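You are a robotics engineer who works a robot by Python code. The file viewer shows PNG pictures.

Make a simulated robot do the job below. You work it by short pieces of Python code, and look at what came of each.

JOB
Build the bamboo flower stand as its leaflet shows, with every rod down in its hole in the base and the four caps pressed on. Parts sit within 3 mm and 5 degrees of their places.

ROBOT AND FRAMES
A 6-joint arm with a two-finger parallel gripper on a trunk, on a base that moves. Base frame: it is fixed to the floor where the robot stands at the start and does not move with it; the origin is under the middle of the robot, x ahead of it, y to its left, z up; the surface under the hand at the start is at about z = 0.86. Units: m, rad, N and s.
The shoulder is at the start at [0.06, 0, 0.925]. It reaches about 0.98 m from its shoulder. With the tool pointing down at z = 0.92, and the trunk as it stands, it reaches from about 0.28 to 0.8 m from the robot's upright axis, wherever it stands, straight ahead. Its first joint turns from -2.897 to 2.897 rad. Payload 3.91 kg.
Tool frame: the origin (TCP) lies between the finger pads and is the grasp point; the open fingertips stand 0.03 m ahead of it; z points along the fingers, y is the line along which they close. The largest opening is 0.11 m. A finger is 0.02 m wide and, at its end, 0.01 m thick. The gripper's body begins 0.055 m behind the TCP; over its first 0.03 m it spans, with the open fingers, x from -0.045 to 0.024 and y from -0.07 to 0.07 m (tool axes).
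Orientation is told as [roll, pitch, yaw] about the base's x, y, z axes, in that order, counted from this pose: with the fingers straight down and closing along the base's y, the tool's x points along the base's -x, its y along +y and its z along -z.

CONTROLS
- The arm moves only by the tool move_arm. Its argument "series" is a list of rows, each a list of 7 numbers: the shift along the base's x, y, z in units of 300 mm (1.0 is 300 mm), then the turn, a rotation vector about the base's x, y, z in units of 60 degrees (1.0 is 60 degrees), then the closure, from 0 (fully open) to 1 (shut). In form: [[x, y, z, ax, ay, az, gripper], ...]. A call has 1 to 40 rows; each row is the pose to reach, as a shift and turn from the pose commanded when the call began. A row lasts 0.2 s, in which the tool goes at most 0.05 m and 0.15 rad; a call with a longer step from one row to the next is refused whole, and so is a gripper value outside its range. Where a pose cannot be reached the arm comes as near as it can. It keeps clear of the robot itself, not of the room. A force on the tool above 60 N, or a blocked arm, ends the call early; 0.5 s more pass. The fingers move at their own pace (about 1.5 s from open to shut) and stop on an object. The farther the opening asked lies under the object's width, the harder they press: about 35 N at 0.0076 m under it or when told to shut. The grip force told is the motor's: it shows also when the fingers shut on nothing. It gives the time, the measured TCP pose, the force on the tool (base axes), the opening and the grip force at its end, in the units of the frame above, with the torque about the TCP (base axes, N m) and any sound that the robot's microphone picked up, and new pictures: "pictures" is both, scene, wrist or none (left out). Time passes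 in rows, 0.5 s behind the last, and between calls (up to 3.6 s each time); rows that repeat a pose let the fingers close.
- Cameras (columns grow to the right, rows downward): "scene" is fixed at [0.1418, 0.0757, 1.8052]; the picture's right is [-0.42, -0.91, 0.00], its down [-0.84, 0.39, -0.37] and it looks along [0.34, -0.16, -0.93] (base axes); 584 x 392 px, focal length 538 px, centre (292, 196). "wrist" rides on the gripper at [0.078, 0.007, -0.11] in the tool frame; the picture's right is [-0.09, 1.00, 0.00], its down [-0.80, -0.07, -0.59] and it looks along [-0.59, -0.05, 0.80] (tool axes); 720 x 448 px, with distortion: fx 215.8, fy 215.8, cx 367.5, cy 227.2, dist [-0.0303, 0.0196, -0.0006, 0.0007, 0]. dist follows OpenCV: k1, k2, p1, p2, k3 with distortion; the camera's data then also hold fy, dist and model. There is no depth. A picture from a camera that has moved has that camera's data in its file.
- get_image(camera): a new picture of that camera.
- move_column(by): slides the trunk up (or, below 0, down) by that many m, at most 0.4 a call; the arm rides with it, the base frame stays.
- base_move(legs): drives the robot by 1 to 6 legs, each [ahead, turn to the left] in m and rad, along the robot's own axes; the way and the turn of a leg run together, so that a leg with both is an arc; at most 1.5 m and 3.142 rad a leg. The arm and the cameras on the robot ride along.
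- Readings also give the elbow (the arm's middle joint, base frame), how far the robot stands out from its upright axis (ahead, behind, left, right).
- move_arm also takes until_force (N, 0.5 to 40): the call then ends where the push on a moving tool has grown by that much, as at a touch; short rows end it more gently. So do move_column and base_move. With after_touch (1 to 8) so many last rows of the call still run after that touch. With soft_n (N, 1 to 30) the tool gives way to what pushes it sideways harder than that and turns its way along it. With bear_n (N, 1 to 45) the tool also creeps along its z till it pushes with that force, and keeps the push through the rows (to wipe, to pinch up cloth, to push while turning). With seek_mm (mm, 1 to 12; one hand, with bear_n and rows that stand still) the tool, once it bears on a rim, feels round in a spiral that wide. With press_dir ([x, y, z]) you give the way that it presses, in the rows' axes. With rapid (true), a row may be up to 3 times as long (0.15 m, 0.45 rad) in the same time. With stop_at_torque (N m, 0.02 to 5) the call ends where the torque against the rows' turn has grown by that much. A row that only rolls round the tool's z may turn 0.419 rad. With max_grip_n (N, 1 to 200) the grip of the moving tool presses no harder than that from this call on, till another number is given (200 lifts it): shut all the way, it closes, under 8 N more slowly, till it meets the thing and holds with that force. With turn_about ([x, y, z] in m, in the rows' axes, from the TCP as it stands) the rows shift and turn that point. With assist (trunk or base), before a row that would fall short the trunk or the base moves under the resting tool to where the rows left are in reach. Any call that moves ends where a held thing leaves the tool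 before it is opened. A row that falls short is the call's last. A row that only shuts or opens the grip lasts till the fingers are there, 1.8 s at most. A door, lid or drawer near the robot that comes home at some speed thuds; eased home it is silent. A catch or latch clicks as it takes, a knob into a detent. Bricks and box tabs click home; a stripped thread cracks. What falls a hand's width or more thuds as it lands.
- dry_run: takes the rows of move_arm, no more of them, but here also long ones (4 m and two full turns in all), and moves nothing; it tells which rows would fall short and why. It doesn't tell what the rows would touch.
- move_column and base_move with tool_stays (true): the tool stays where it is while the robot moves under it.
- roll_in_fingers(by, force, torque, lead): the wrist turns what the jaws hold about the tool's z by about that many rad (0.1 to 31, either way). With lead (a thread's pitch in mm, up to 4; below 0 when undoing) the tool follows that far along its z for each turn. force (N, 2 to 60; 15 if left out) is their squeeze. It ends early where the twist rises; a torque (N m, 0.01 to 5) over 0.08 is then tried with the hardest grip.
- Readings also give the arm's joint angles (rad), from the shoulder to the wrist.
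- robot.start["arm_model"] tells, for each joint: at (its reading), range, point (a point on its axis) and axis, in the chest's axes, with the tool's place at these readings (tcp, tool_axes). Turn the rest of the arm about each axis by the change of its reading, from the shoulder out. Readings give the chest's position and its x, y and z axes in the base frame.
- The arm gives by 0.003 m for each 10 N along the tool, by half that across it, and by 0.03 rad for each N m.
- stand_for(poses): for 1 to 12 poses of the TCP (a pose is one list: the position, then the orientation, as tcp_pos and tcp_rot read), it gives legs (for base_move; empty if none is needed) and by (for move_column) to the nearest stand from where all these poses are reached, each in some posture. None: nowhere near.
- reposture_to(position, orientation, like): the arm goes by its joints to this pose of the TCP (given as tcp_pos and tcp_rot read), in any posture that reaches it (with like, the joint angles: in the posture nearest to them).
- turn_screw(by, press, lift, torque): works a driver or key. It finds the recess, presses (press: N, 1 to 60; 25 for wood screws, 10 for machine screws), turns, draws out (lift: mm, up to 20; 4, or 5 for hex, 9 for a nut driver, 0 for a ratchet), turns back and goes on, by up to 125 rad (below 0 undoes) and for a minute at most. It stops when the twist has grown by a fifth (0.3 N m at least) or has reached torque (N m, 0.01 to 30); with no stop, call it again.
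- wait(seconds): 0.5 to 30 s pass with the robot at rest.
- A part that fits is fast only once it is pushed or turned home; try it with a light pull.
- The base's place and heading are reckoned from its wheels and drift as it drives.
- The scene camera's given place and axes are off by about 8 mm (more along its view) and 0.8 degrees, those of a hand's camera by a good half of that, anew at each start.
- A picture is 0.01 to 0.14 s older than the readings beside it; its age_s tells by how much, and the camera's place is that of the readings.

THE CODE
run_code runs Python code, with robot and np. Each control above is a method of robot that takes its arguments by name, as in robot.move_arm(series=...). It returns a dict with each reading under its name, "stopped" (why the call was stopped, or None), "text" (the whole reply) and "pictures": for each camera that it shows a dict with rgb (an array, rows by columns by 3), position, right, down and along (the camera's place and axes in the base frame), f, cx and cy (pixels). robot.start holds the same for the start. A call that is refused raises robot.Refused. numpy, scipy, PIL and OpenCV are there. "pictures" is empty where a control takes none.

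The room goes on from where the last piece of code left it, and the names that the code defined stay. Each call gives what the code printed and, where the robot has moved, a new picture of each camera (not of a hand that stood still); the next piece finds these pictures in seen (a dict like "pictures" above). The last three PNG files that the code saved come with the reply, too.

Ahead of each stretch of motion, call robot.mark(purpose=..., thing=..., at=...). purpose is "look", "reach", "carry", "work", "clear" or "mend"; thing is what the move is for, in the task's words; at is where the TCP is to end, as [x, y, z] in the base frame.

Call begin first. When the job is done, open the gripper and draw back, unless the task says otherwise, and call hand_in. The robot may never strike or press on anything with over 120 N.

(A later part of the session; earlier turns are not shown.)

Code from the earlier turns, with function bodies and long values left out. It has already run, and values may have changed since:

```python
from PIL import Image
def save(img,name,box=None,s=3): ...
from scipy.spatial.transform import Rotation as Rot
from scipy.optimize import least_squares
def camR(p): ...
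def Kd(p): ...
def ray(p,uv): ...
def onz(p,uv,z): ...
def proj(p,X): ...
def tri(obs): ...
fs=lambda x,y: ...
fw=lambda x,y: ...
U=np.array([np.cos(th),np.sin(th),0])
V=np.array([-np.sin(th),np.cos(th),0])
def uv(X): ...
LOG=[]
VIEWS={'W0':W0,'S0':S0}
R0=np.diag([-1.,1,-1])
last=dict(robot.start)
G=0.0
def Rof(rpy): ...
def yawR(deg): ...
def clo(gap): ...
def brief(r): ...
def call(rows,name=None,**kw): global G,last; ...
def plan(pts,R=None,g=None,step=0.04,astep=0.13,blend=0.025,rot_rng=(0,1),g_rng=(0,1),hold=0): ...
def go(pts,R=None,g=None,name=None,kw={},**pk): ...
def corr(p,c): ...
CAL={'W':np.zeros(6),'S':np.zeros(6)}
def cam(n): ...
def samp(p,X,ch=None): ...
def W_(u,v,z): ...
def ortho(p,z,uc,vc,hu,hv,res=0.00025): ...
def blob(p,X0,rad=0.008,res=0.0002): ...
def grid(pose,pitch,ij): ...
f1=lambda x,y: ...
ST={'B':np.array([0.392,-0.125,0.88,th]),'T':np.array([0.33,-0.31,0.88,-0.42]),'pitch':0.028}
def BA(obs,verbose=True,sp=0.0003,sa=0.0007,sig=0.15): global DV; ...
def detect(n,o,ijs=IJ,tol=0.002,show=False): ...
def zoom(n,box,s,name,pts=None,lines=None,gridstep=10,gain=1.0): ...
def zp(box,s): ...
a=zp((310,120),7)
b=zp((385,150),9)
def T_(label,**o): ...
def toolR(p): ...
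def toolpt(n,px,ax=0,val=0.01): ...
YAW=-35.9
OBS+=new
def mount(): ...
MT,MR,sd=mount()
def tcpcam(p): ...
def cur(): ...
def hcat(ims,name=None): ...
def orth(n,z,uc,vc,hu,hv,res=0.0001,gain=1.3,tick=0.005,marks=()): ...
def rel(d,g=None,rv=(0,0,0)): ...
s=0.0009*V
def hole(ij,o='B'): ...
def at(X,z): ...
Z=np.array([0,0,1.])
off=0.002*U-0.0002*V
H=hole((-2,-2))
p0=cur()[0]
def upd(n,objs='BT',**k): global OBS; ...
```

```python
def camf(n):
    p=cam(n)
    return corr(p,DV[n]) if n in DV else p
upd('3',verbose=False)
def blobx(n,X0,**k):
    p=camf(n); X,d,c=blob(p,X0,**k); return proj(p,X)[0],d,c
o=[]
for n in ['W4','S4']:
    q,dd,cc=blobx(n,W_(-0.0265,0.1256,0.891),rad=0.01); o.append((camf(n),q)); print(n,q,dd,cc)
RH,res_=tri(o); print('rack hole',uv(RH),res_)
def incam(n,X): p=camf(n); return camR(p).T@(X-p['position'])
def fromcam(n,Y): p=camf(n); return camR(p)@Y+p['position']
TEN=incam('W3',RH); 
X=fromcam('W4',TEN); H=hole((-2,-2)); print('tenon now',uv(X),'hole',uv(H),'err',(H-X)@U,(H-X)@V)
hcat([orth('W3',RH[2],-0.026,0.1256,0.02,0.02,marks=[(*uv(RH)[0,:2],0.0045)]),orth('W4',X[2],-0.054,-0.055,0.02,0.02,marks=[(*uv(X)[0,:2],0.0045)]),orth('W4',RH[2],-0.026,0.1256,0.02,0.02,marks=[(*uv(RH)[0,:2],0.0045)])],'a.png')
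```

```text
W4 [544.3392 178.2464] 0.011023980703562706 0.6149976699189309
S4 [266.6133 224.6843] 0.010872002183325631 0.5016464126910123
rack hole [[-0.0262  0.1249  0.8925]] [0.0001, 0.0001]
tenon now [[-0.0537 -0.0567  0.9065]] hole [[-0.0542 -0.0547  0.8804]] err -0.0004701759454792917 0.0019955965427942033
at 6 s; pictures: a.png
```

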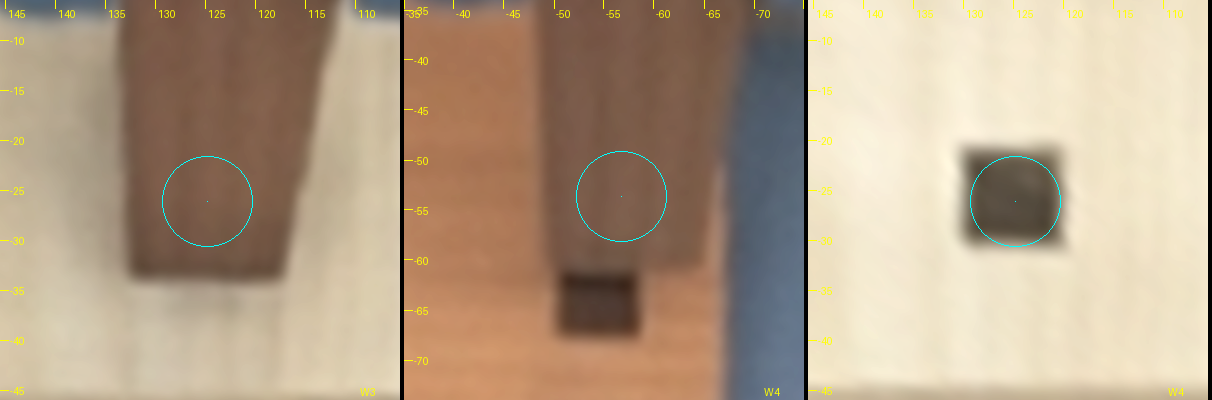

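```python
def err(n,Y,H):
    X=fromcam('W'+n,Y); e=H-X; print('err u,v,z mm',np.array([e@U,e@V,e[2]])*1000,'rot',cur()[1].as_euler('xyz')); return e
e=err('4',TEN,H); e[2]=0
r=call([rel(e-0.004*Z),rel(e-0.009*Z),rel(e-0.011*Z)],'5',pictures='both')
upd('5',verbose=False); H=hole((-2,-2)); e=err('5',TEN,H)
```

```text
err u,v,z mm [ -0.4702   1.9956 -26.1575] rot [ 0.0028 -0.0027 -0.6241]
t 7.3 pos [0.3159, -0.1335, 0.9792] uv [-0.0559 -0.0526  0.9792] rot [0.001, -0.001, -0.624] F [-0.4, 0.0, -0.5] T [0.02, 0.03, -0.01] gap 0.015 gf 34.8 stopped None
    ["joints allow a turn about the tool's z of: [2.793, -3.142]"]
err u,v,z mm [ -0.2204  -0.4183 -14.9995] rot [ 0.0034 -0.0028 -0.6255]
at 7 s; pictures: scene, wrist
```

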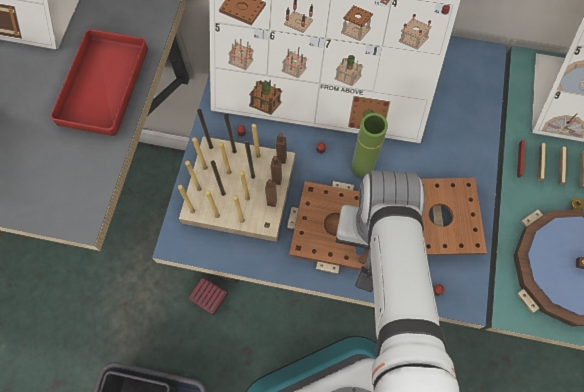

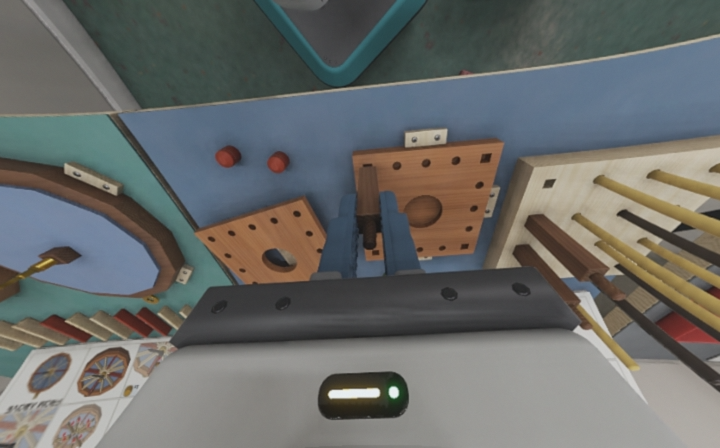

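```python
robot.mark(purpose='work',thing='first post into its corner hole',at=list(at(H-off,0.964)))
e[2]=0
rows=[rel(e*0.7-0.002*k*Z) for k in range(1,11)]
r=call(rows,'6',pictures='both',until_force=10)
upd('6',verbose=False); H=hole((-2,-2)); e=err('6',TEN,H)
zoom('W6',(320,130,430,260),7,'a.png',gain=1.4)
```

```text
t 10.0 pos [0.3149, -0.133, 0.9646] uv [-0.0571 -0.0528  0.9646] rot [0.001, -0.003, -0.624] F [-0.1, -0.8, 0.8] T [-0.01, -0.02, -0.02] gap 0.015 gf 34.7 stopped stopped in row 10: the force on the tool changed by as much as was asked; the commanded pose now lies on the row's line, as far along as the tool got
    ["joints allow a turn about the tool's z of: [2.793, -3.142]", "stopped in row 10: the force on the tool changed by as much as was asked; the commanded pose now lies on the row's line, as far along as the tool got"]
err u,v,z mm [-0.6152  0.034   1.3578] rot [ 0.0037 -0.0026 -0.6245]
at 10 s; pictures: scene, wrist, a.png
```

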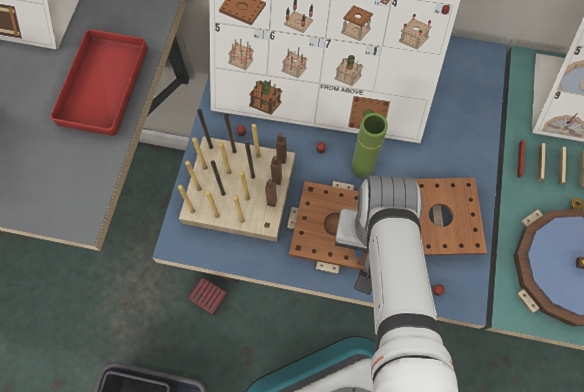

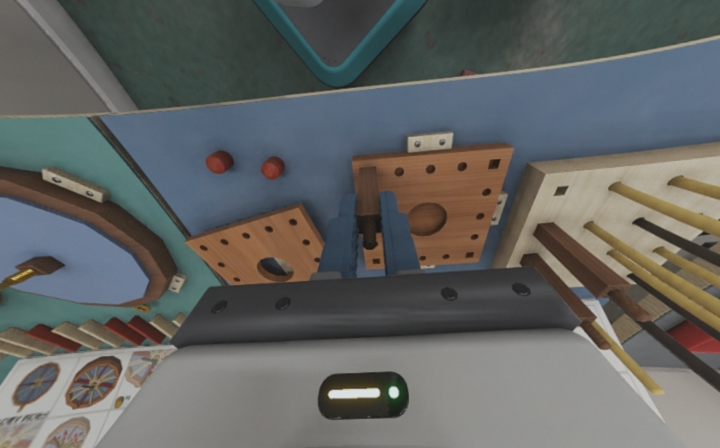

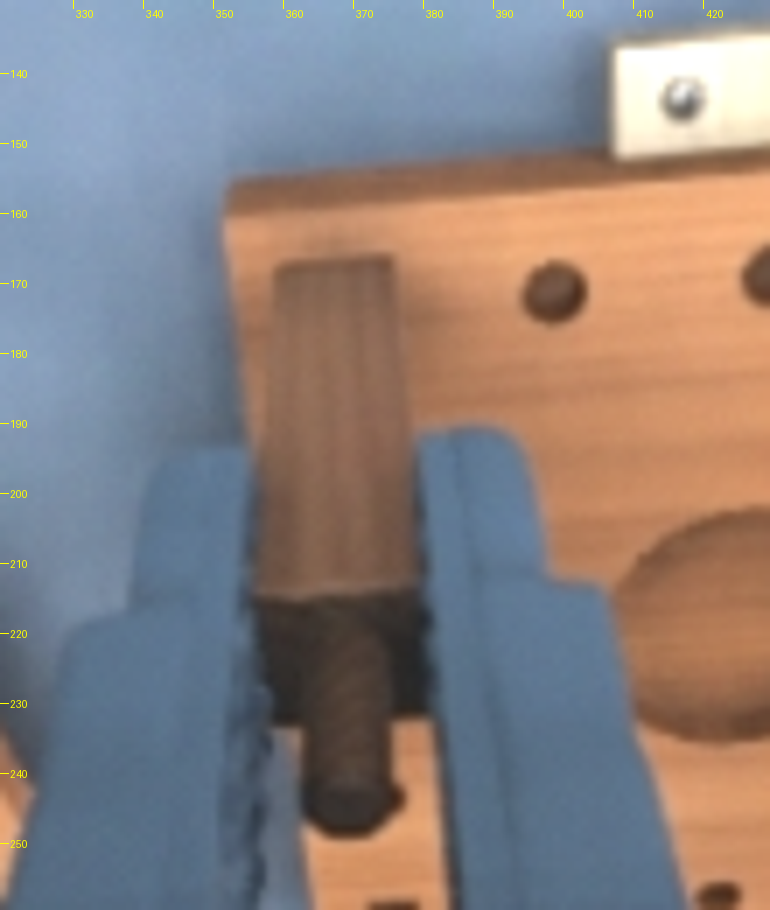

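```python
r=call([rel(-0.003*Z),rel(-0.006*Z),rel(-0.006*Z),rel(-0.006*Z)],'7',pictures='both')
upd('7',verbose=False); H=hole((-2,-2)); e=err('7',TEN,H)
hcat([orth(n,H[2],-0.054,-0.055,0.02,0.02,marks=[(*uv(H)[0,:2],0.0076)]) for n in ['W6','W7']],'a.png')
```

```text
t 10.9 pos [0.3149, -0.1331, 0.9645] uv [-0.057  -0.0529  0.9645] rot [0.001, -0.003, -0.624] F [0.0, 0.0, 16.0] T [0.05, 0.05, 0.01] gap 0.015 gf 34.6 stopped None
    ['mean force: [-0.91, -0.12, 16.2]', "joints allow a turn about the tool's z of: [2.793, -3.142]"]
err u,v,z mm [-0.6397  0.0711  1.6624] rot [ 0.0042 -0.0026 -0.6245]
at 11 s; pictures: scene, wrist, a.png
```

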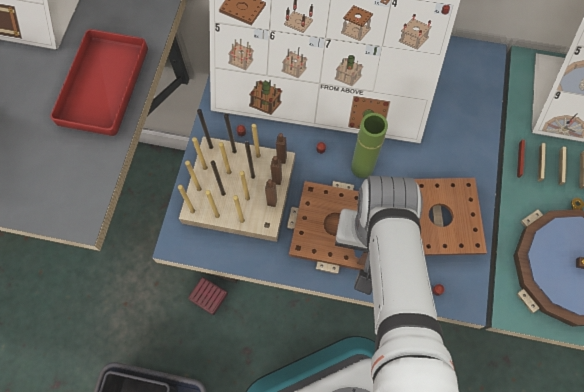

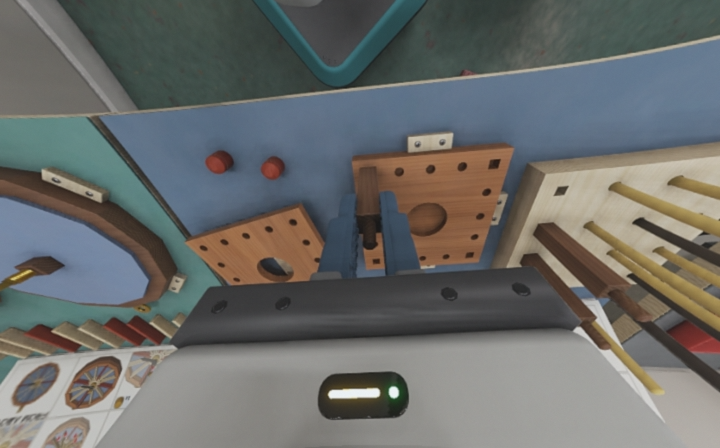

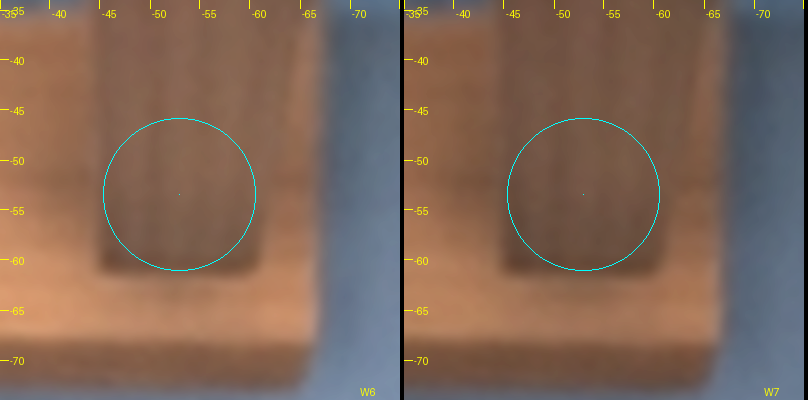

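```python
BA(OBS)
o=[]
for n in ['W4','S4','W5','W6']:
    q,dd,cc=blobx(n,W_(-0.026,0.126,0.892),rad=0.01); o.append((camf(n),q))
RH,res_=tri(o); print('rack hole',uv(RH),res_)
hcat([orth(n,RH[2],0.04,0.126,0.085,0.025,res=0.00016,tick=0.01) for n in ['W0','W5','S5']],'a.png')
hcat([orth(n,0.9715,0.04,0.126,0.085,0.025,res=0.00016,tick=0.01,gain=1.7) for n in ['W0','W1','W4','S5']],'b.png')
```

```text
W [ 0.0002 -0.0003  0.001  -0.0048  0.001   0.0039] sd [0.0007 0.0018 0.0024 0.0005 0.001  0.0013]
S [-0.0026 -0.0092 -0.005  -0.0084 -0.0048 -0.0083]
pitch 0.028981352240224068 3.9305988181652856e-05
B [ 0.3987 -0.1222  0.8821 -0.6261] -35.87 uv [0.005  0.0045 0.8821] sd [0.0007 0.0007 0.0029 0.0016]
T [ 0.3333 -0.3011  0.8921 -0.4017] -23.01 uv [ 0.0553 -0.1791  0.8921] sd [0.0007 0.0008 0.0029 0.0016]
{('W0', 'B'): (15, 0.08), ('W0', 'T'): (16, 0.07), ('W1', 'B'): (14, 0.09), ('W1', 'T'): (16, 0.06), ('S0', 'B'): (8, 0.06), ('S0', 'T'): (9, 0.04), ('S1', 'B'): (6, 0.05), ('S1', 'T'): (16, 0.05), ('W2', 'B'): (13, 0.09), ('W2', 'T'): (16, 0.05), ('S2', 'B'): (7, 0.06), ('S2', 'T'): (16, 0.05), ('W4', 'B'): (9, 0.1), ('W4', 'T'): (9, 0.06), ('W3', 'B'): (15, 0.07), ('W3', 'T'): (16, 0.05), ('W5', 'B'): (9, 0.08), ('W5', 'T'): (2, 0.09), ('W6', 'B'): (10, 0.09), ('W6', 'T'): (8, 0.06), ('W7', 'B'): (10, 0.09), ('W7', 'T'): (8, 0.06)}
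view shifts mm/mrad {'W0': [0.0, -0.1, 0.2, 0.5, 0.7, -0.1], 'W1': [-0.0, -0.1, -0.6, 0.6, 0.1, -0.4], 'W2': [-0.1, 0.4, -0.5, 0.2, -0.2, 1.3], 'W3': [0.1, 0.3, 0.1, -0.4, -0.9, 0.7], 'W4': [1.0, -0.6, -0.1, 0.7, 0.5, 0.1], 'W5': [-0.5, 0.1, -0.7, -0.4, -0.3, -0.4], 'W6': [-0.1, -0.0, 1.3, -0.7, 0.1, -0.5], 'W7': [-0.1, -0.0, 1.2, -0.6, -0.0, -0.5]}
rack hole [[-0.0249  0.1257  0.8939]] [0.0001, 0.0001, 0.0, 0.0001]
at 11 s; pictures: a.png, b.png
```

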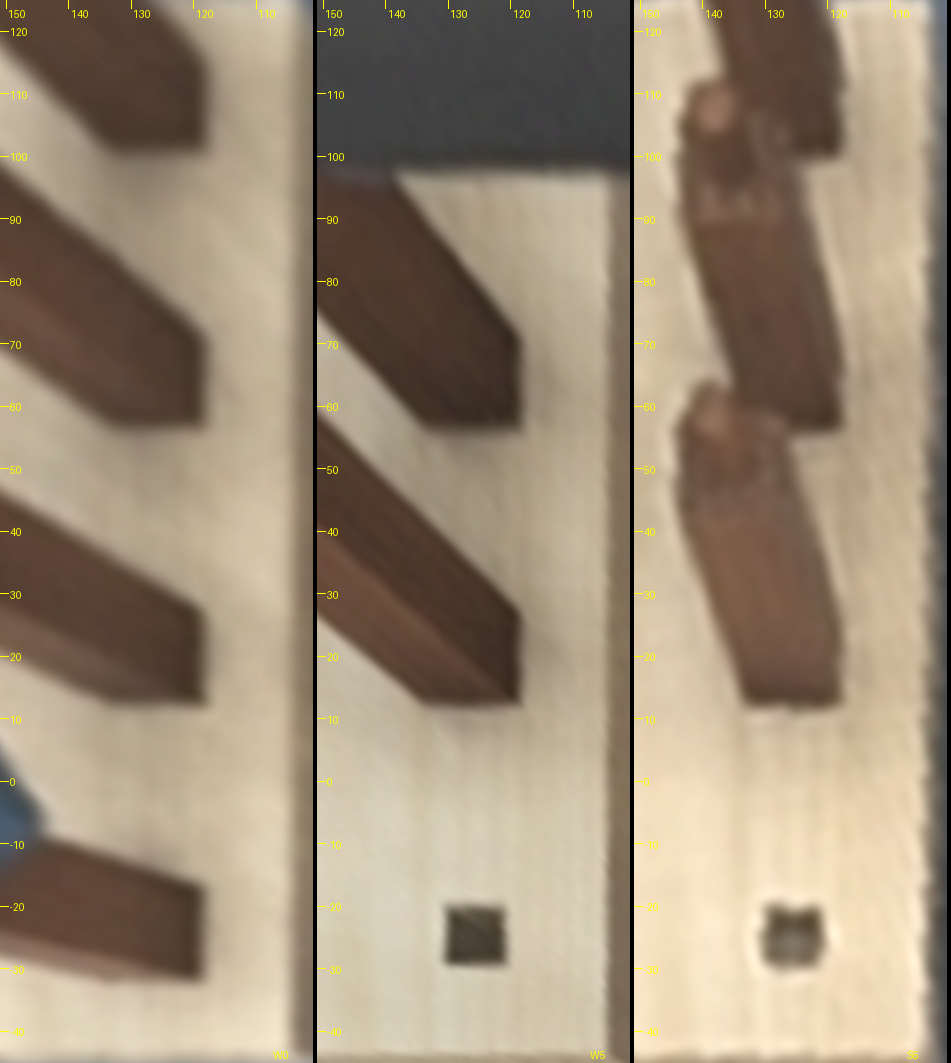

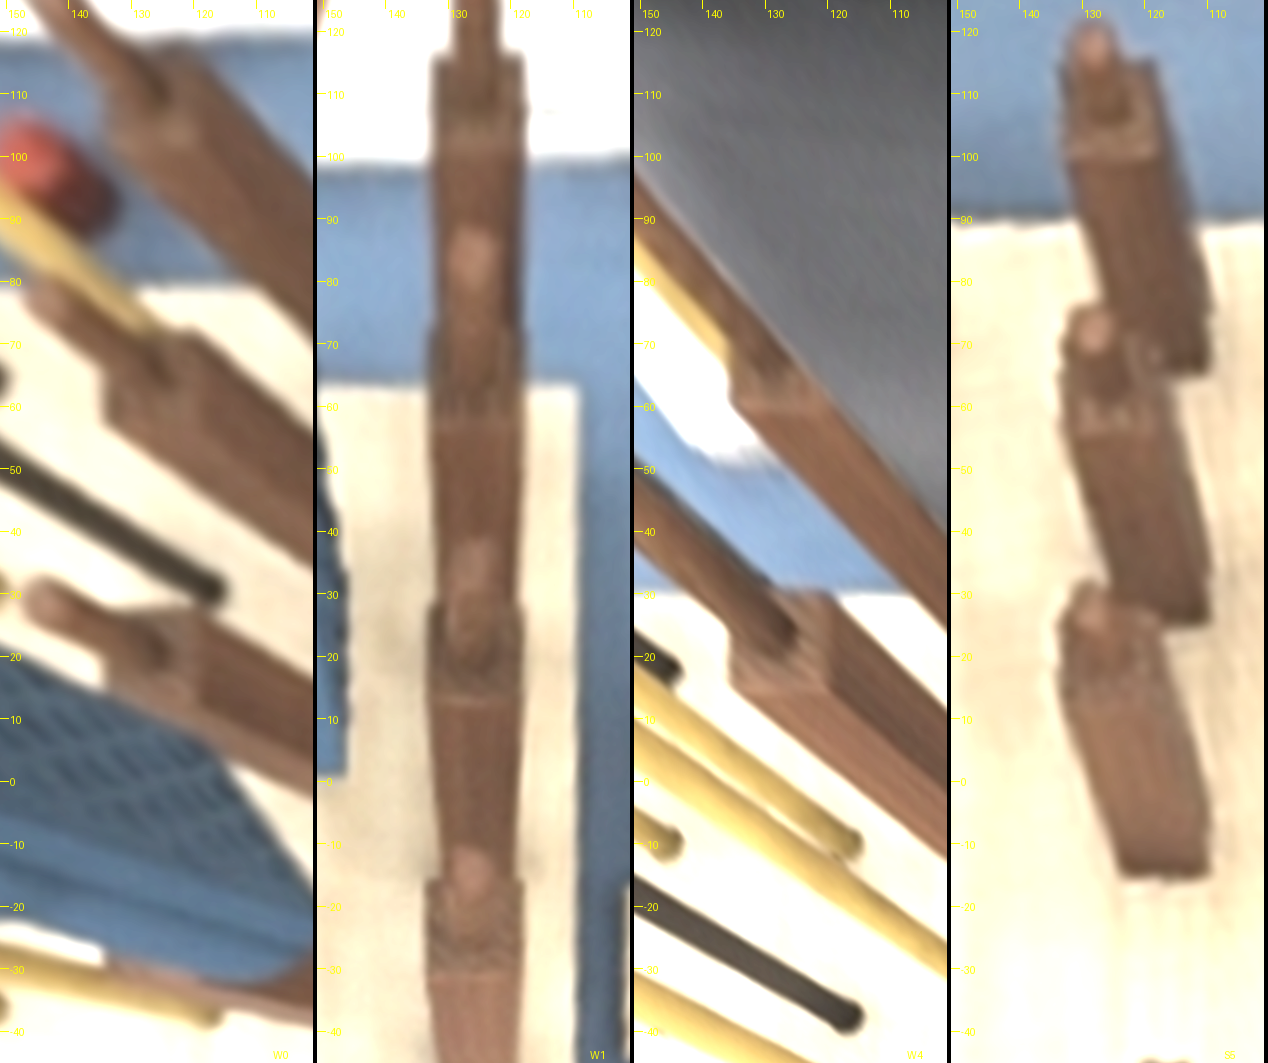

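```python
OBS=[o for o in OBS if o[0]!='W7']
BA(OBS,sp=0.0005,sa=0.001,sig=0.1)
def mount():
    global MT,MR
    ts=[];Rs=[]
    for n in DV:
        p=camf(n); ts.append(toolR(p).T@(p['position']-p['tcp'])); Rs.append(toolR(p).T@camR(p))
    MT,MR=np.mean(ts,0),Rot.from_matrix(Rs).mean().as_matrix()
    # centre y on the fingers as seen in W2 and W3
    ys=[toolpt2('W2',d_(*q))[1] for q in [(371,524),(716,496)]]; MT[1]-=np.mean(ys)
    return MT,np.std(ts,0),np.mean(ys)
d_=zp((290,120),7)
def toolpt2(n,px,ax=0,val=0.01):
    K,dd=Kd(VIEWS[n]); v=MR@camR(VIEWS[n]).T@ray(VIEWS[n],px)[0]
    return MT+v*(val-MT[ax])/v[ax]
print(mount())
def pnp(n,objs='BT',tol=0.003,minn=3,extra=[]):
    """place of one wrist view against the known hole patterns"""
    DV.pop(n,None); p0=cam(n)
    L=[]
    for o in objs: L+=detect(n,o,tol=tol)
    Xs=[grid(ST[o],ST['pitch'],ij)[0] for _,o,ij,_ in L]+[e[0] for e in extra]; qs=[l[3] for l in L]+[e[1] for e in extra]
    if len(Xs)<minn: print('pnp: too few',len(Xs)); DV[n]=np.zeros(6); return L
    Xs=np.array(Xs);qs=np.array(qs)
    f=lambda x: np.r_[((proj(corr(p0,x),Xs)-qs)/0.12).ravel(),x[:3]/0.0007,x[3:]/0.0012]
    s=least_squares(f,np.zeros(6),x_scale=1e-3,loss='soft_l1',f_scale=2.5); DV[n]=s.x
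    print('pnp',n,len(Xs),'rms',round(float(np.sqrt(np.mean(f(s.x)[:-6]**2))*0.12),2),(s.x*1000).round(1))
    return L
CURN='W7'
def cur(): return tcpcam(camf(CURN))
OBJS='BT'
_call=call
def call(rows,name=None,**kw):
    global CURN,OBS
    if name is None: name='x%d'%len(LOG)
    kw['pictures']='both'
    r=_call(rows,name,**kw); CURN='W'+name; r['holes']=pnp(CURN,OBJS)
    X,R=cur(); print('   tcp uv',uv(X)[0],'rpy',R.as_euler('xyz'))
    return r
pnp('W7'); print(uv(cur()[0]))
o=[]
for n in ['W4','S4','W5','W6']:
    q,dd,cc=blobx(n,W_(-0.026,0.126,0.892),rad=0.01); o.append((camf(n),q))
RH,res_=tri(o); print('rack hole',uv(RH),res_)
def intool(n,X): P,R=tcpcam(camf(n)); return (R.as_matrix()@R0).T@(X-P)
def fromtool(n,Y): P,R=tcpcam(camf(n)); return (R.as_matrix()@R0)@Y+P
print('tenon in tool at grasp',intool('W3',RH),'at seat',intool('W6',hole((-2,-2))))
```

```text
W [-0.0009 -0.0006  0.0008 -0.0046  0.0023  0.0027] sd [0.001  0.0019 0.0024 0.0006 0.0015 0.0019]
S [-0.0013 -0.0091 -0.0052 -0.0089 -0.0055 -0.0099]
pitch 0.028991582703969683 6.28798120599454e-05
B [ 0.398  -0.1228  0.8817 -0.6243] -35.77 uv [0.0048 0.0037 0.8817] sd [0.001  0.001  0.003  0.0023]
T [ 0.3329 -0.3018  0.8918 -0.3998] -22.91 uv [ 0.0554 -0.1799  0.8918] sd [0.0011 0.0011 0.003  0.0023]
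{('W0', 'B'): (15, 0.09), ('W0', 'T'): (16, 0.05), ('W1', 'B'): (14, 0.08), ('W1', 'T'): (16, 0.05), ('S0', 'B'): (8, 0.06), ('S0', 'T'): (9, 0.04), ('S1', 'B'): (6, 0.05), ('S1', 'T'): (16, 0.04), ('W2', 'B'): (13, 0.08), ('W2', 'T'): (16, 0.04), ('S2', 'B'): (7, 0.06), ('S2', 'T'): (16, 0.04), ('W4', 'B'): (9, 0.1), ('W4', 'T'): (9, 0.06), ('W3', 'B'): (15, 0.07), ('W3', 'T'): (16, 0.05), ('W5', 'B'): (9, 0.07), ('W5', 'T'): (2, 0.05), ('W6', 'B'): (10, 0.07), ('W6', 'T'): (8, 0.05)}
view shifts mm/mrad {'W0': [0.1, -0.1, 0.2, 1.3, 1.1, 0.0], 'W1': [-0.2, 0.1, -0.8, 1.0, 0.7, -0.3], 'W2': [-0.2, 0.5, -0.6, 0.4, 0.2, 1.6], 'W3': [0.1, 0.2, 0.2, -0.3, -1.2, 0.6], 'W4': [1.1, -0.5, 0.2, 0.3, -0.1, -0.1], 'W5': [-0.6, 0.1, -0.5, -1.0, -0.4, -0.7], 'W6': [-0.2, -0.3, 1.7, -2.2, -0.1, -0.7]}
(array([ 0.0788,  0.0061, -0.1099]), array([0.0007, 0.0003, 0.0005]), np.float64(-0.0006692394774580179))
pnp W7 18 rms 0.07 [-0.1 -0.2  1.6 -1.9 -0.3 -0.7]
[[-0.056  -0.0539  0.9634]]
rack hole [[-0.0254  0.1248  0.8935]] [0.0001, 0.0001, 0.0, 0.0001]
tenon in tool at grasp [-0.0024 -0.0001  0.0826] at seat [-0.0021 -0.0003  0.0818]
at 11 s; pictures: none, as the robot has not moved
```

```python
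def lag():
    F=np.array(last.get('mean force',last['contact_force']),float)
    return np.array([0,0,F[2]*0.00035]) if abs(F[2])>2.5 else np.zeros(3)
def go(pts,R=None,g=None,name=None,kw={},first=None,pre=None,**pk):
    """first: closure to reach in place before the path; pre: small shift made before that"""
    global G
    b=lag(); rows=[]; G0=G
    if np.any(b) or pre is not None:
        rows.append(rel(b+(0 if pre is None else pre),G if pre is None or first is None or first<G else G+(first-G)*0.12))
    if first is not None:
        rows.append(rel(b+(0 if pre is None else pre),first)); G=first
    sh=b+(0 if pre is None else pre)
    global cur
    c0=cur
    if pre is not None:
        X,Rr=cur(); cur=lambda:(X+pre,Rr)
    try: path=plan(pts,R,g,**pk)
    finally: cur=c0; G=G0
    rows+=[list(np.array(w[:3])+sh/0.3)+w[3:] for w in path]
    return call(rows,name,**kw)
YAW=-35.77
RP=[RH+k*0.0443*U for k in range(4)]
ZG=0.976
def to_post(k,name):
    p0=cur()[0]; T=RP[k]-0.0015*U
    robot.mark(purpose='reach',thing='post %d'%(k+1),at=list(at(T,ZG)))
    return go([at(p0,1.045),at(T,1.045),at(T,ZG)],yawR(YAW),name=name,first=clo(0.032),hold=1,blend=0.022,rot_rng=(0.2,0.7))
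r=to_post(1,'8')
zoom('W8',(290,120,450,290),6,'a.png',gain=1.4)
```

```text
t 14.2 pos [0.4788, -0.0302, 0.9769] uv [0.017  0.1259 0.9769] rot [-0.002, 0.0, -0.624] F [0.0, -0.2, -0.5] T [-0.01, 0.0, 0.01] gap 0.0318 gf 0.1 stopped None
    ["joints allow a turn about the tool's z of: [2.443, -3.491]"]
pnp W8 29 rms 0.09 [-0.7 -0.3  0.   2.1 -0.6 -1.1]
   tcp uv [0.0173 0.125  0.976 ] rpy [-0.0021  0.0012 -0.6233]
at 14 s; pictures: scene, wrist, a.png
```

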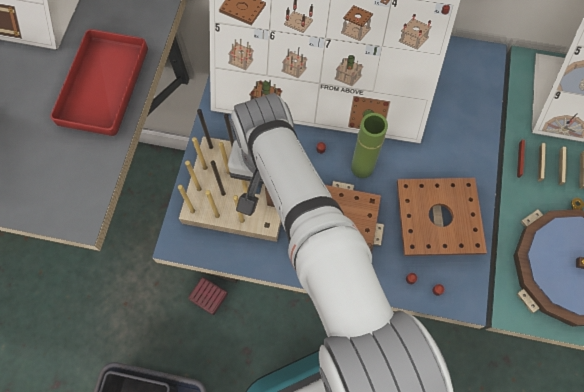

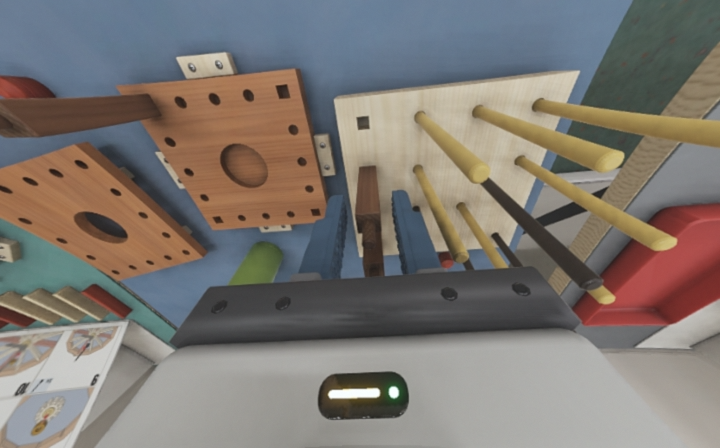

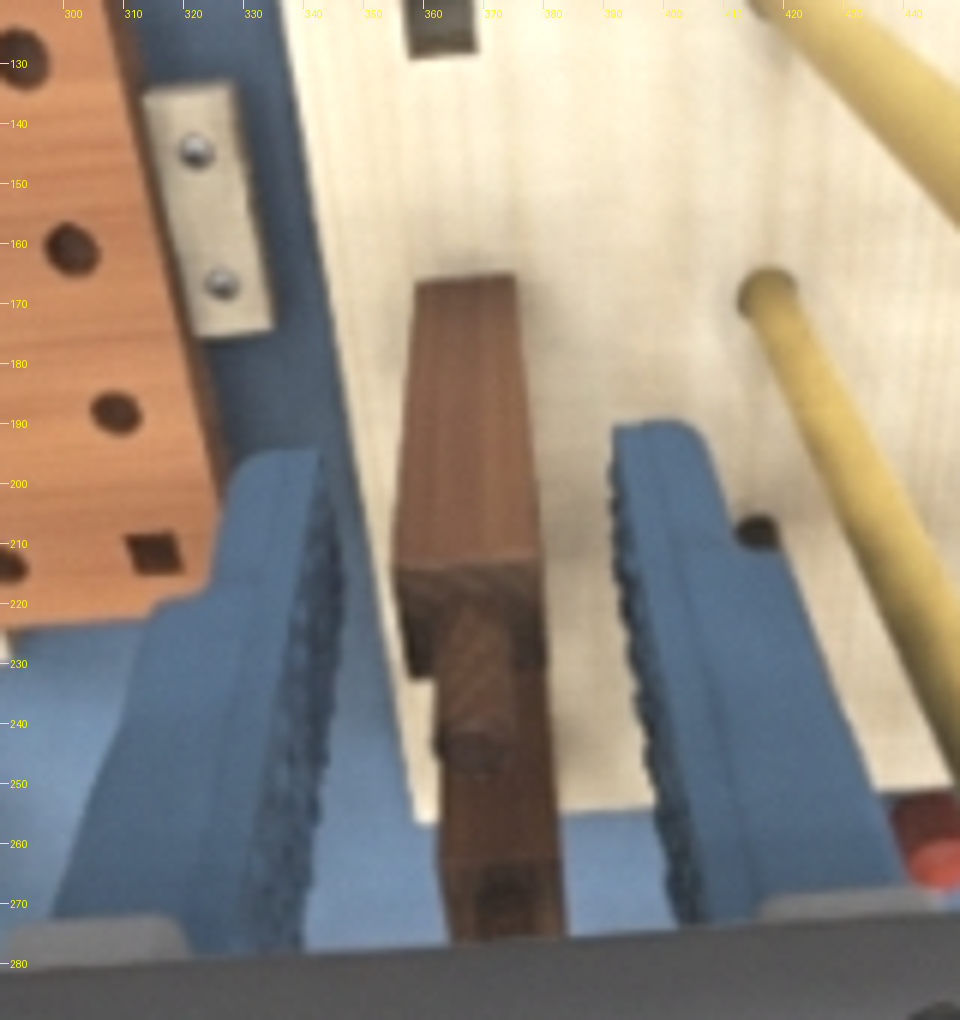

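```python
def avg_img(n,k=3):
    ims=[VIEWS[n]['rgb'].astype(float)]+[robot.get_image(camera='wrist' if n[0]=='W' else 'scene')['pictures']['wrist' if n[0]=='W' else 'scene']['rgb'].astype(float) for _ in range(k)]
    VIEWS[n]['rgb']=np.mean(ims,0).round().astype(np.uint8)
def foot_px(n):
    """row of the post's lower front edge at its middle, from the grasp picture"""
    I=VIEWS[n]['rgb'].astype(float).sum(2)[156:178,363:372].mean(1); g=np.abs(np.diff(I)); k=g.argmax(); w=g[max(k-2,0):k+3]
    return 156+0.5+(w*np.arange(max(k-2,0),max(k-2,0)+len(w))).sum()/w.sum()
print(foot_px('W3'),foot_px('W8'),intool('W8',RP[1]))
def carry_post(k,ij,gn,name,via=None):
    global TT
    TT=intool(gn,RP[k]); TT[1]=-0.0002
    H=hole(ij); p0=cur()[0]; T=H-(yawR(YAW).as_matrix()@R0)@TT
    robot.mark(purpose='carry',thing='post %d'%(k+1),at=list(T))
    pts=[p0+0.036*Z]+([] if via is None else [at(via,p0[2]+0.036)])+[at(T,p0[2]+0.036),T+0.018*Z]
    r=go(pts,yawR(YAW),name=name,first=1,hold=1,blend=0.016,rot_rng=(0.2,0.8))
    e=H-fromtool(CURN,TT); print('err mm',np.array([e@U,e@V,e[2]])*1000); return e
e=carry_post(1,(-2,2),'W8','9')
zoom('W9',(320,130,430,260),7,'a.png',gain=1.4)
```

```text
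166.53565365025466 165.53955431754875 [-0.0018 -0.      0.0825]
t 16.5 pos [0.3831, -0.0392, 0.9823] uv [-0.0558  0.0632  0.9823] rot [-0.002, 0.0, -0.624] F [-0.3, 0.1, -0.4] T [-0.02, -0.03, -0.01] gap 0.0148 gf 34.5 stopped None
    ["joints allow a turn about the tool's z of: [2.443, -3.491]"]
pnp W9 18 rms 0.08 [ 0.1  0.   0.3  1.1  2.4 -0. ]
   tcp uv [-0.0549  0.0625  0.9826] rpy [-0.0021  0.0002 -0.6237]
err mm [  0.3192  -0.1423 -18.3737]
at 17 s; pictures: scene, wrist, a.png
```

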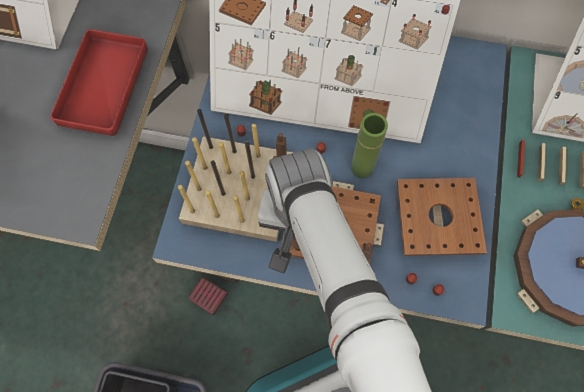

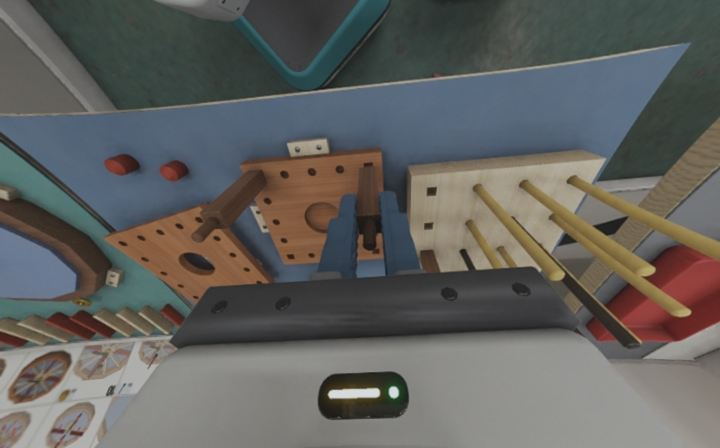

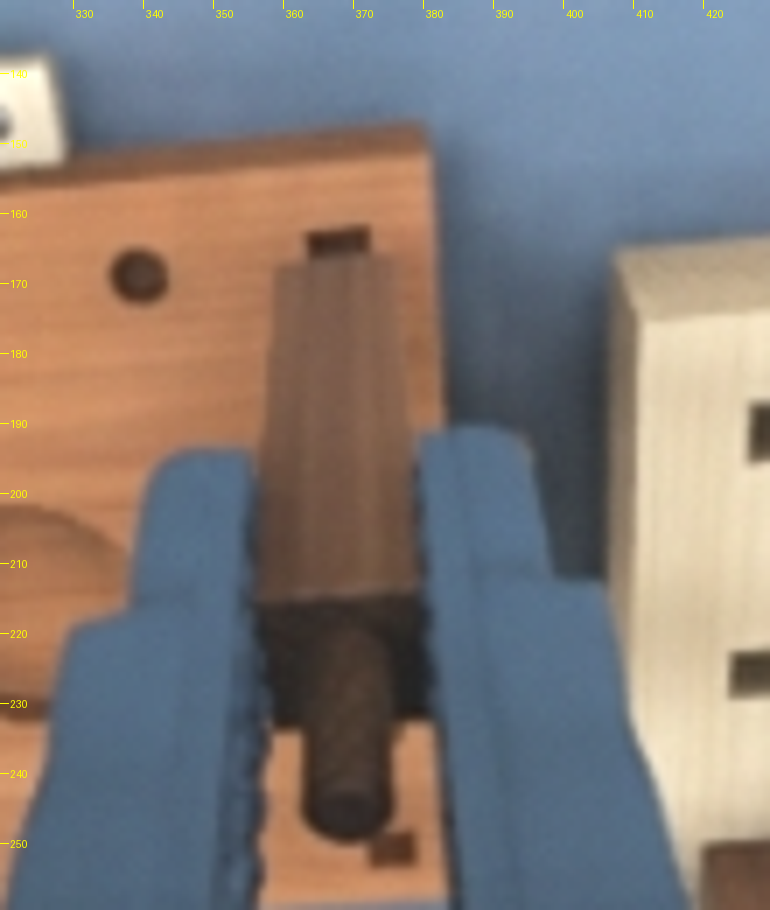

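```python
def insert(e,name,extra=0.007,fast=0.004,slow=0.002,force=14,slow_from=0.0):
    """e: remaining offset to the seated place"""
    d=-e[2]; lat=np.array([e[0],e[1],0]); zs=[];z=0
    while z<d+extra:
        z+= fast if z<d-slow_from-fast else slow; zs.append(min(z,d+extra))
    return call([rel(lat-z*Z) for z in zs],name,until_force=force)
TT[0]=-0.0024; H=hole((-2,2)); e=H-fromtool(CURN,TT)
robot.mark(purpose='work',thing='second post into its corner hole',at=list(cur()[0]+e))
r=insert(e,'10',fast=0.003)
e=H-fromtool(CURN,TT); print('err mm',np.array([e@U,e@V,e[2]])*1000)
```

```text
t 19.2 pos [0.3847, -0.0398, 0.9638] uv [-0.0541  0.0636  0.9638] rot [-0.002, 0.0, -0.624] F [0.8, 0.2, 1.4] T [0.01, -0.03, 0.02] gap 0.0148 gf 34.9 stopped stopped in row 10: the force on the tool changed by as much as was asked; the commanded pose now lies on the row's line, as far along as the tool got
    ["joints allow a turn about the tool's z of: [2.443, -3.491]", "stopped in row 10: the force on the tool changed by as much as was asked; the commanded pose now lies on the row's line, as far along as the tool got"]
pnp W10 18 rms 0.14 [ 0.5 -0.  -0.3  0.3  3.7 -2.5]
   tcp uv [-0.0551  0.0625  0.964 ] rpy [-0.0003 -0.0019 -0.622 ]
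err mm [-0.2716 -0.2221  0.2288]
at 19 s; pictures: scene, wrist
```

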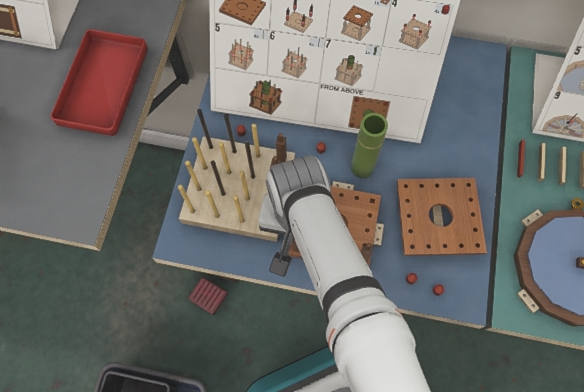

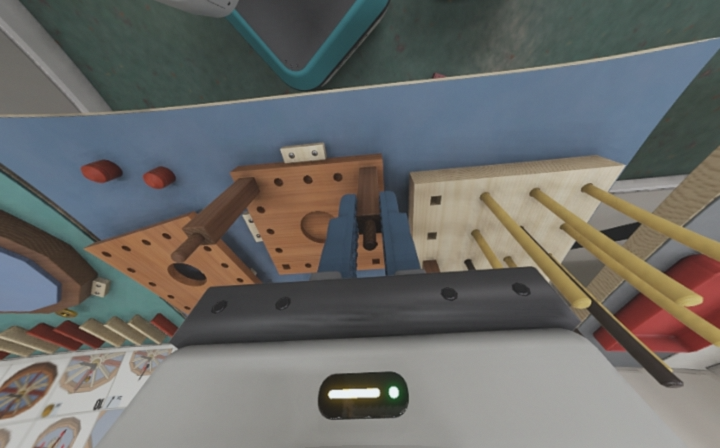

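```python
def T_(label,**o):
    X,r=tri([(camf(n),px) for n,px in o.items()]); print(label,X,'uv',uv(X)[0],r); return X
T_('D22 top',W1=f1(1069,511),S0=fs(251,288),W8=(594,284.5),W10=(676,381))
T_('L13 top',W1=a(862,426),S0=fs(343,429),W8=(479.5,173),W10=(581,303.5))
for n in ['W8','W9','W10']:
    for o in 'BT':
        L=detect(n,o,tol=0.003); 
        if L:
            d=np.array([onz(camf(n),l[3],ST[o][2])[0]-hole(l[2],o) for l in L]); print(n,o,len(L),(d@U).mean()*1000,(d@V).mean()*1000,d.std(0)*1000)
for px in [(371,524),(716,496)]: print(toolpt2('W2',d_(*px)))
for px in [b(587,320),fw(485,701)]: print(toolpt2('W0',px))
```

```text
D22 top [0.5337 0.0439 1.0287] uv [0.0188 0.2181 1.0287] [0.0005, 0.001, 0.0007, 0.0017]
L13 top [0.4705 0.0311 1.0085] uv [-0.0252  0.1711  1.0085] [0.0004, 0.0002, 0.0001, 0.0003]
W8 B 15 -0.037378450808009805 0.013296769957159242 [0.0993 0.0503 0.    ]
W8 T 14 0.03342043110354658 -0.04376788415888113 [0.0727 0.0848 0.    ]
W9 B 8 -0.08886283164383002 0.027575764561754167 [0.1361 0.1013 0.    ]
W9 T 10 0.05734935017875769 -0.060315786766940285 [0.0725 0.0926 0.    ]
W10 B 9 -0.0993460613726742 0.02204403791082849 [0.2253 0.1484 0.    ]
W10 T 9 0.06148503497956077 -0.06934656757545324 [0.1003 0.1056 0.    ]
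[ 0.01   -0.0169  0.0224]
[0.01   0.0169 0.0223]
[0.01   0.0561 0.0232]
[ 0.01   -0.055   0.0211]
at 19 s; pictures: none, as the robot has not moved
```

```python
g_=zp((200,180),8)
for px in [(705,158),(762,322),(645,625)]: print(toolpt2('W0',g_(*px),1,-0.0556))
for px in [(587,320),(553,560)]: print(toolpt2('W0',b(*px),1,0.0556))
hcat([zoom('W0',(255,185,315,270),9,None,gain=1.7),zoom('W0',(430,175,490,270),9,None,gain=1.7)],'a.png')
# body edge: front lower edge of the hand is at x=0.024,z=-0.055
for px in [(206,287),(367,277),(535,267)]: print('body',toolpt2('W2',px,0,0.024))
print(MT,CAL['W'])
```

```text
[ 0.01   -0.0556  0.022 ]
[-0.0074 -0.0556  0.0218]
[-0.0101 -0.0556 -0.0151]
[0.0107 0.0556 0.0219]
[-0.0103  0.0556  0.0215]
body [ 0.024  -0.0541 -0.0636]
body [ 0.024   0.0011 -0.0634]
body [ 0.024   0.0542 -0.0637]
[ 0.0788  0.0061 -0.1099] [-0.0009 -0.0006  0.0008 -0.0046  0.0023  0.0027]
at 19 s; pictures: a.png
```

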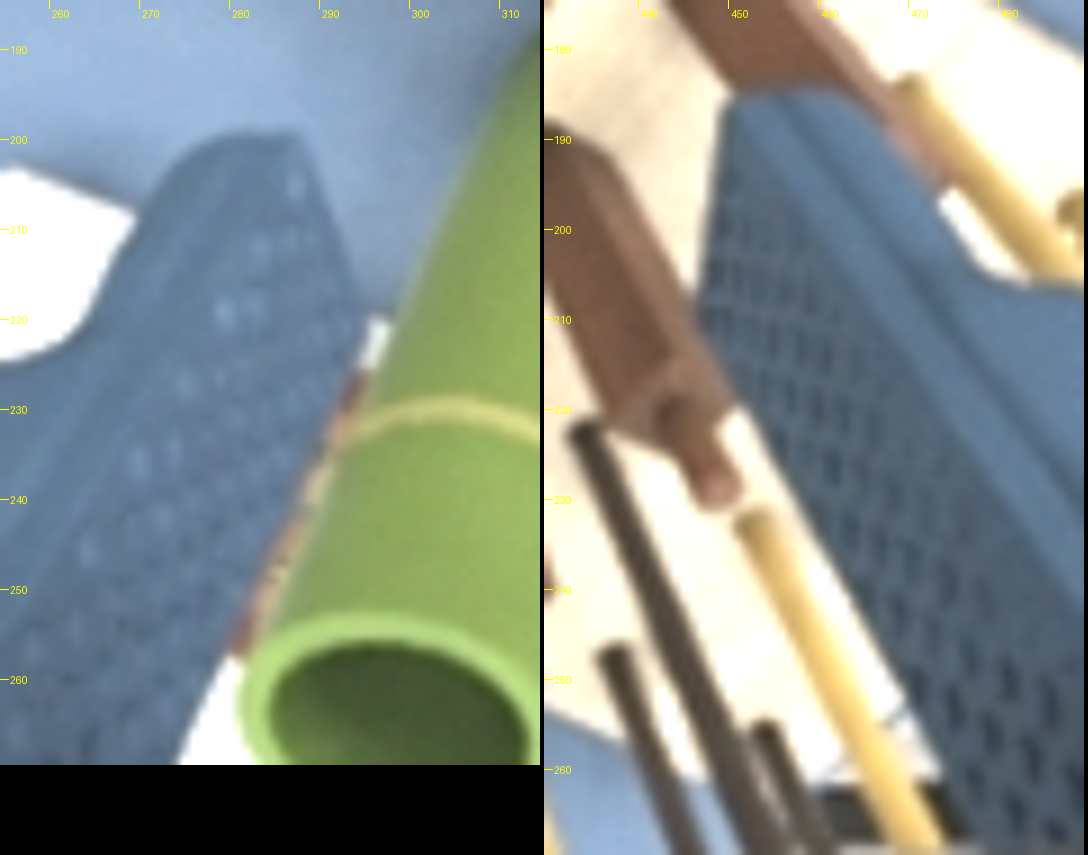

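```python
TIP=0.022; BODY=0.063
def to_post(k,name):
    p0=cur()[0]; T=RP[k]-0.001*U
    robot.mark(purpose='reach',thing='post %d'%(k+1),at=list(at(T,ZG)))
    return go([at(p0,1.04),at(T,1.04),at(T,ZG)],yawR(YAW),name=name,first=clo(0.032),hold=1,blend=0.02,rot_rng=(0.2,0.7))
r=to_post(2,'11')
print(intool(CURN,RP[2]),foot_px(CURN))
zoom(CURN,(320,130,430,260),7,'a.png',gain=1.4)
```

```text
t 22.2 pos [0.5155, -0.0576, 0.9753] uv [0.0628 0.1249 0.9753] rot [-0.002, 0.0, -0.624] F [0.0, -0.3, 0.8] T [0.01, 0.0, -0.02] gap 0.0318 gf 0.1 stopped None
    ["joints allow a turn about the tool's z of: [2.443, -3.491]"]
pnp W11 24 rms 0.27 [ 0.2 -0.3 -1.2  1.   3.1 -1.1]
   tcp uv [0.0614 0.1248 0.9747] rpy [-0.0004 -0.0003 -0.6216]
[-0.0018  0.0001  0.0812] 165.3686413393432
at 22 s; pictures: scene, wrist, a.png
```

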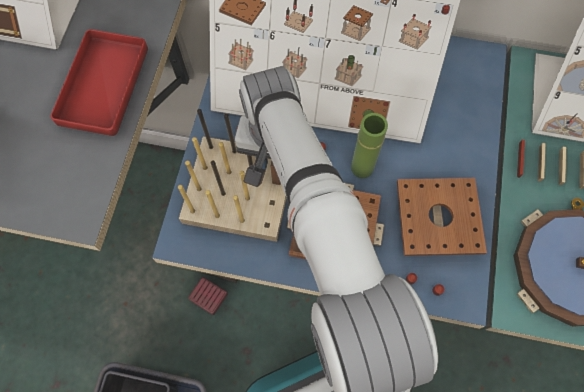

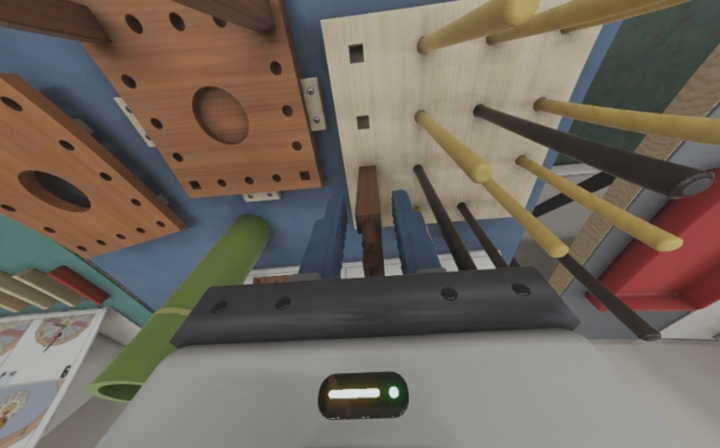

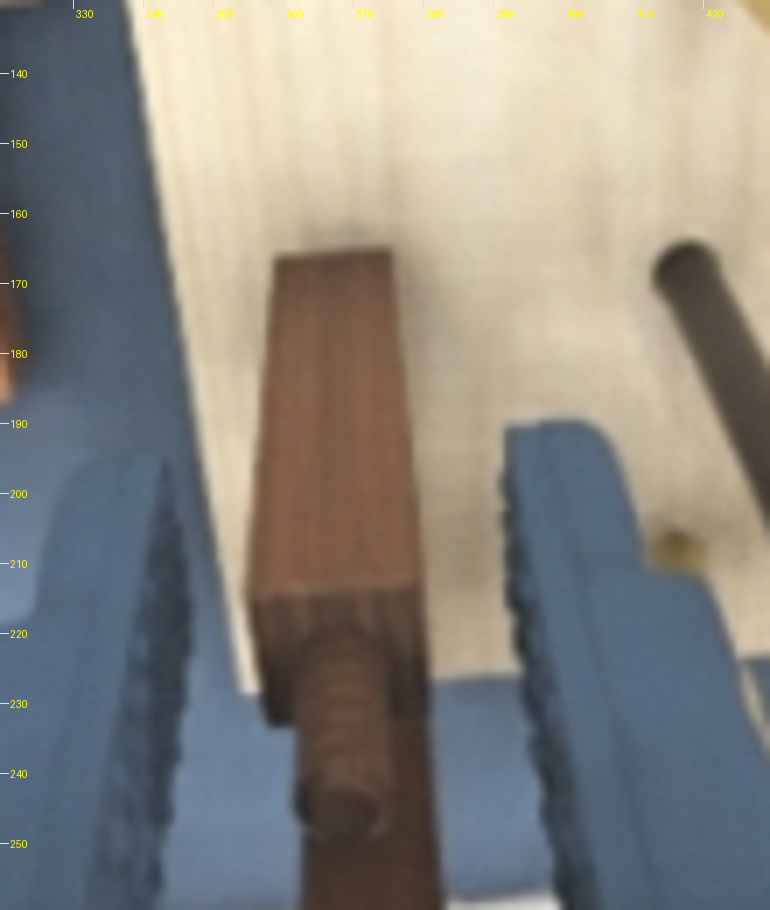

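```python
ST['C']=ST['B'].copy(); ST['D']=ST['B'].copy()
O2=list(OBS)
for n in ['W8','W9']: O2+=detect(n,'C',tol=0.003)+detect(n,'T',tol=0.003)
for n in ['W10','W11']: O2+=detect(n,'D',tol=0.003)+detect(n,'T',tol=0.003)
BA(O2,sp=0.0005,sa=0.001,sig=0.1)
n='W11'
for l in O2:
    if l[0]==n: print(l[1],l[2],l[3].round(1),(proj(camf(n),hole(l[2],l[1]))[0]-l[3]).round(2))
```

```text
W [-0.0008 -0.0008  0.0006 -0.0041  0.0024  0.0027] sd [0.001  0.0019 0.0024 0.0004 0.0012 0.0016]
S [-0.0014 -0.0089 -0.0056 -0.0089 -0.0054 -0.0097]
pitch 0.029001151540735973 5.361158344143601e-05
B [ 0.3978 -0.1227  0.8818 -0.6246] -35.79 uv [0.0045 0.0036 0.8818] sd [0.0009 0.0009 0.0029 0.002 ]
C [ 0.3978 -0.1225  0.8818 -0.6265] -35.89 uv [0.0045 0.0038 0.8818] sd [0.0009 0.0009 0.0029 0.002 ]
D [ 0.3981 -0.1233  0.8811 -0.6297] -36.08 uv [0.0051 0.0033 0.8811] sd [0.0009 0.0009 0.0029 0.002 ]
T [ 0.3326 -0.3018  0.8918 -0.4001] -22.92 uv [ 0.0551 -0.1801  0.8918] sd [0.001  0.001  0.0029 0.0019]
{('W0', 'B'): (15, 0.09), ('W0', 'T'): (16, 0.05), ('W1', 'B'): (14, 0.08), ('W1', 'T'): (16, 0.04), ('S0', 'B'): (8, 0.06), ('S0', 'T'): (9, 0.04), ('S1', 'B'): (6, 0.05), ('S1', 'T'): (16, 0.04), ('W2', 'B'): (13, 0.08), ('W2', 'T'): (16, 0.04), ('S2', 'B'): (7, 0.06), ('S2', 'T'): (16, 0.04), ('W4', 'B'): (9, 0.1), ('W4', 'T'): (9, 0.06), ('W3', 'B'): (15, 0.07), ('W3', 'T'): (16, 0.05), ('W5', 'B'): (9, 0.07), ('W5', 'T'): (2, 0.05), ('W6', 'B'): (10, 0.08), ('W6', 'T'): (8, 0.05), ('W8', 'C'): (15, 0.07), ('W8', 'T'): (14, 0.06), ('W9', 'C'): (8, 0.08), ('W9', 'T'): (10, 0.06), ('W10', 'D'): (9, 0.1), ('W10', 'T'): (9, 0.07), ('W11', 'D'): (13, 0.1), ('W11', 'T'): (11, 0.2)}
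view shifts mm/mrad {'W0': [0.1, -0.1, 0.1, 1.0, 0.9, 0.2], 'W1': [-0.3, 0.2, -0.9, 0.7, 0.4, -0.2], 'W10': [0.8, 0.1, 0.5, -0.0, 1.0, -1.8], 'W11': [0.2, -0.0, -0.2, -0.1, 0.4, 0.8], 'W2': [-0.3, 0.5, -0.6, 0.0, -0.1, 1.8], 'W3': [-0.0, 0.3, 0.2, -0.7, -1.5, 0.8], 'W4': [0.9, -0.5, 0.1, 0.1, -0.3, 0.0], 'W5': [-0.8, 0.1, -0.6, -1.2, -0.6, -0.6], 'W6': [-0.3, -0.3, 1.6, -2.5, -0.3, -0.5], 'W8': [-0.5, -0.3, -0.0, 1.4, -1.3, -0.6], 'W9': [0.3, -0.0, 0.1, 0.7, 1.5, 0.2]}
D (-2, -1) [133.8  23.8] [-0.18 -0.18]
D (-2, 0) [176.7  21.4] [-0.03 -0.01]
D (-1, -2) [128.5  81. ] [-0.02  0.07]
D (-1, 2) [275.3  67.6] [0.01 0.26]
D (0, -2) [156.2 123.2] [-0.   -0.11]
D (0, 2) [286.9 110.3] [0.   0.16]
D (1, -2) [177.3 156.7] [ 0.11 -0.07]
D (1, 2) [296.4 145.5] [-0.03  0.06]
D (2, -2) [194.7 184.6] [0.14 0.02]
D (2, -1) [221.5 182.4] [ 0.13 -0.05]
D (2, 0) [248.7 180. ] [ 0.05 -0.02]
D (2, 1) [276.2 177.6] [ 0.15 -0.01]
D (2, 2) [304.5 175.2] [-0.07 -0.02]
T (-2, 2) [  9.8 103. ] [0.52 0.07]
T (-1, 2) [ 66.3 144.9] [-0.47 -0.25]
T (0, -2) [  6.9 207.4] [0.41 0.19]
T (0, 2) [105.3 176.3] [-0.18 -0.08]
T (1, -2) [ 49.2 229.5] [-0.24  0.05]
T (1, 2) [135.5 202. ] [-0.03 -0.08]
T (2, -2) [ 81.5 247.9] [-0.12  0.04]
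T (2, -1) [100.9 242.1] [0. 0.]
T (2, 0) [120.5 236.2] [-0.02 -0.  ]
T (2, 1) [140.2 230. ] [-0.04 -0.01]
T (2, 2) [160.2 223.6] [ 0.09 -0.01]
at 22 s; pictures: none, as the robot has not moved
```

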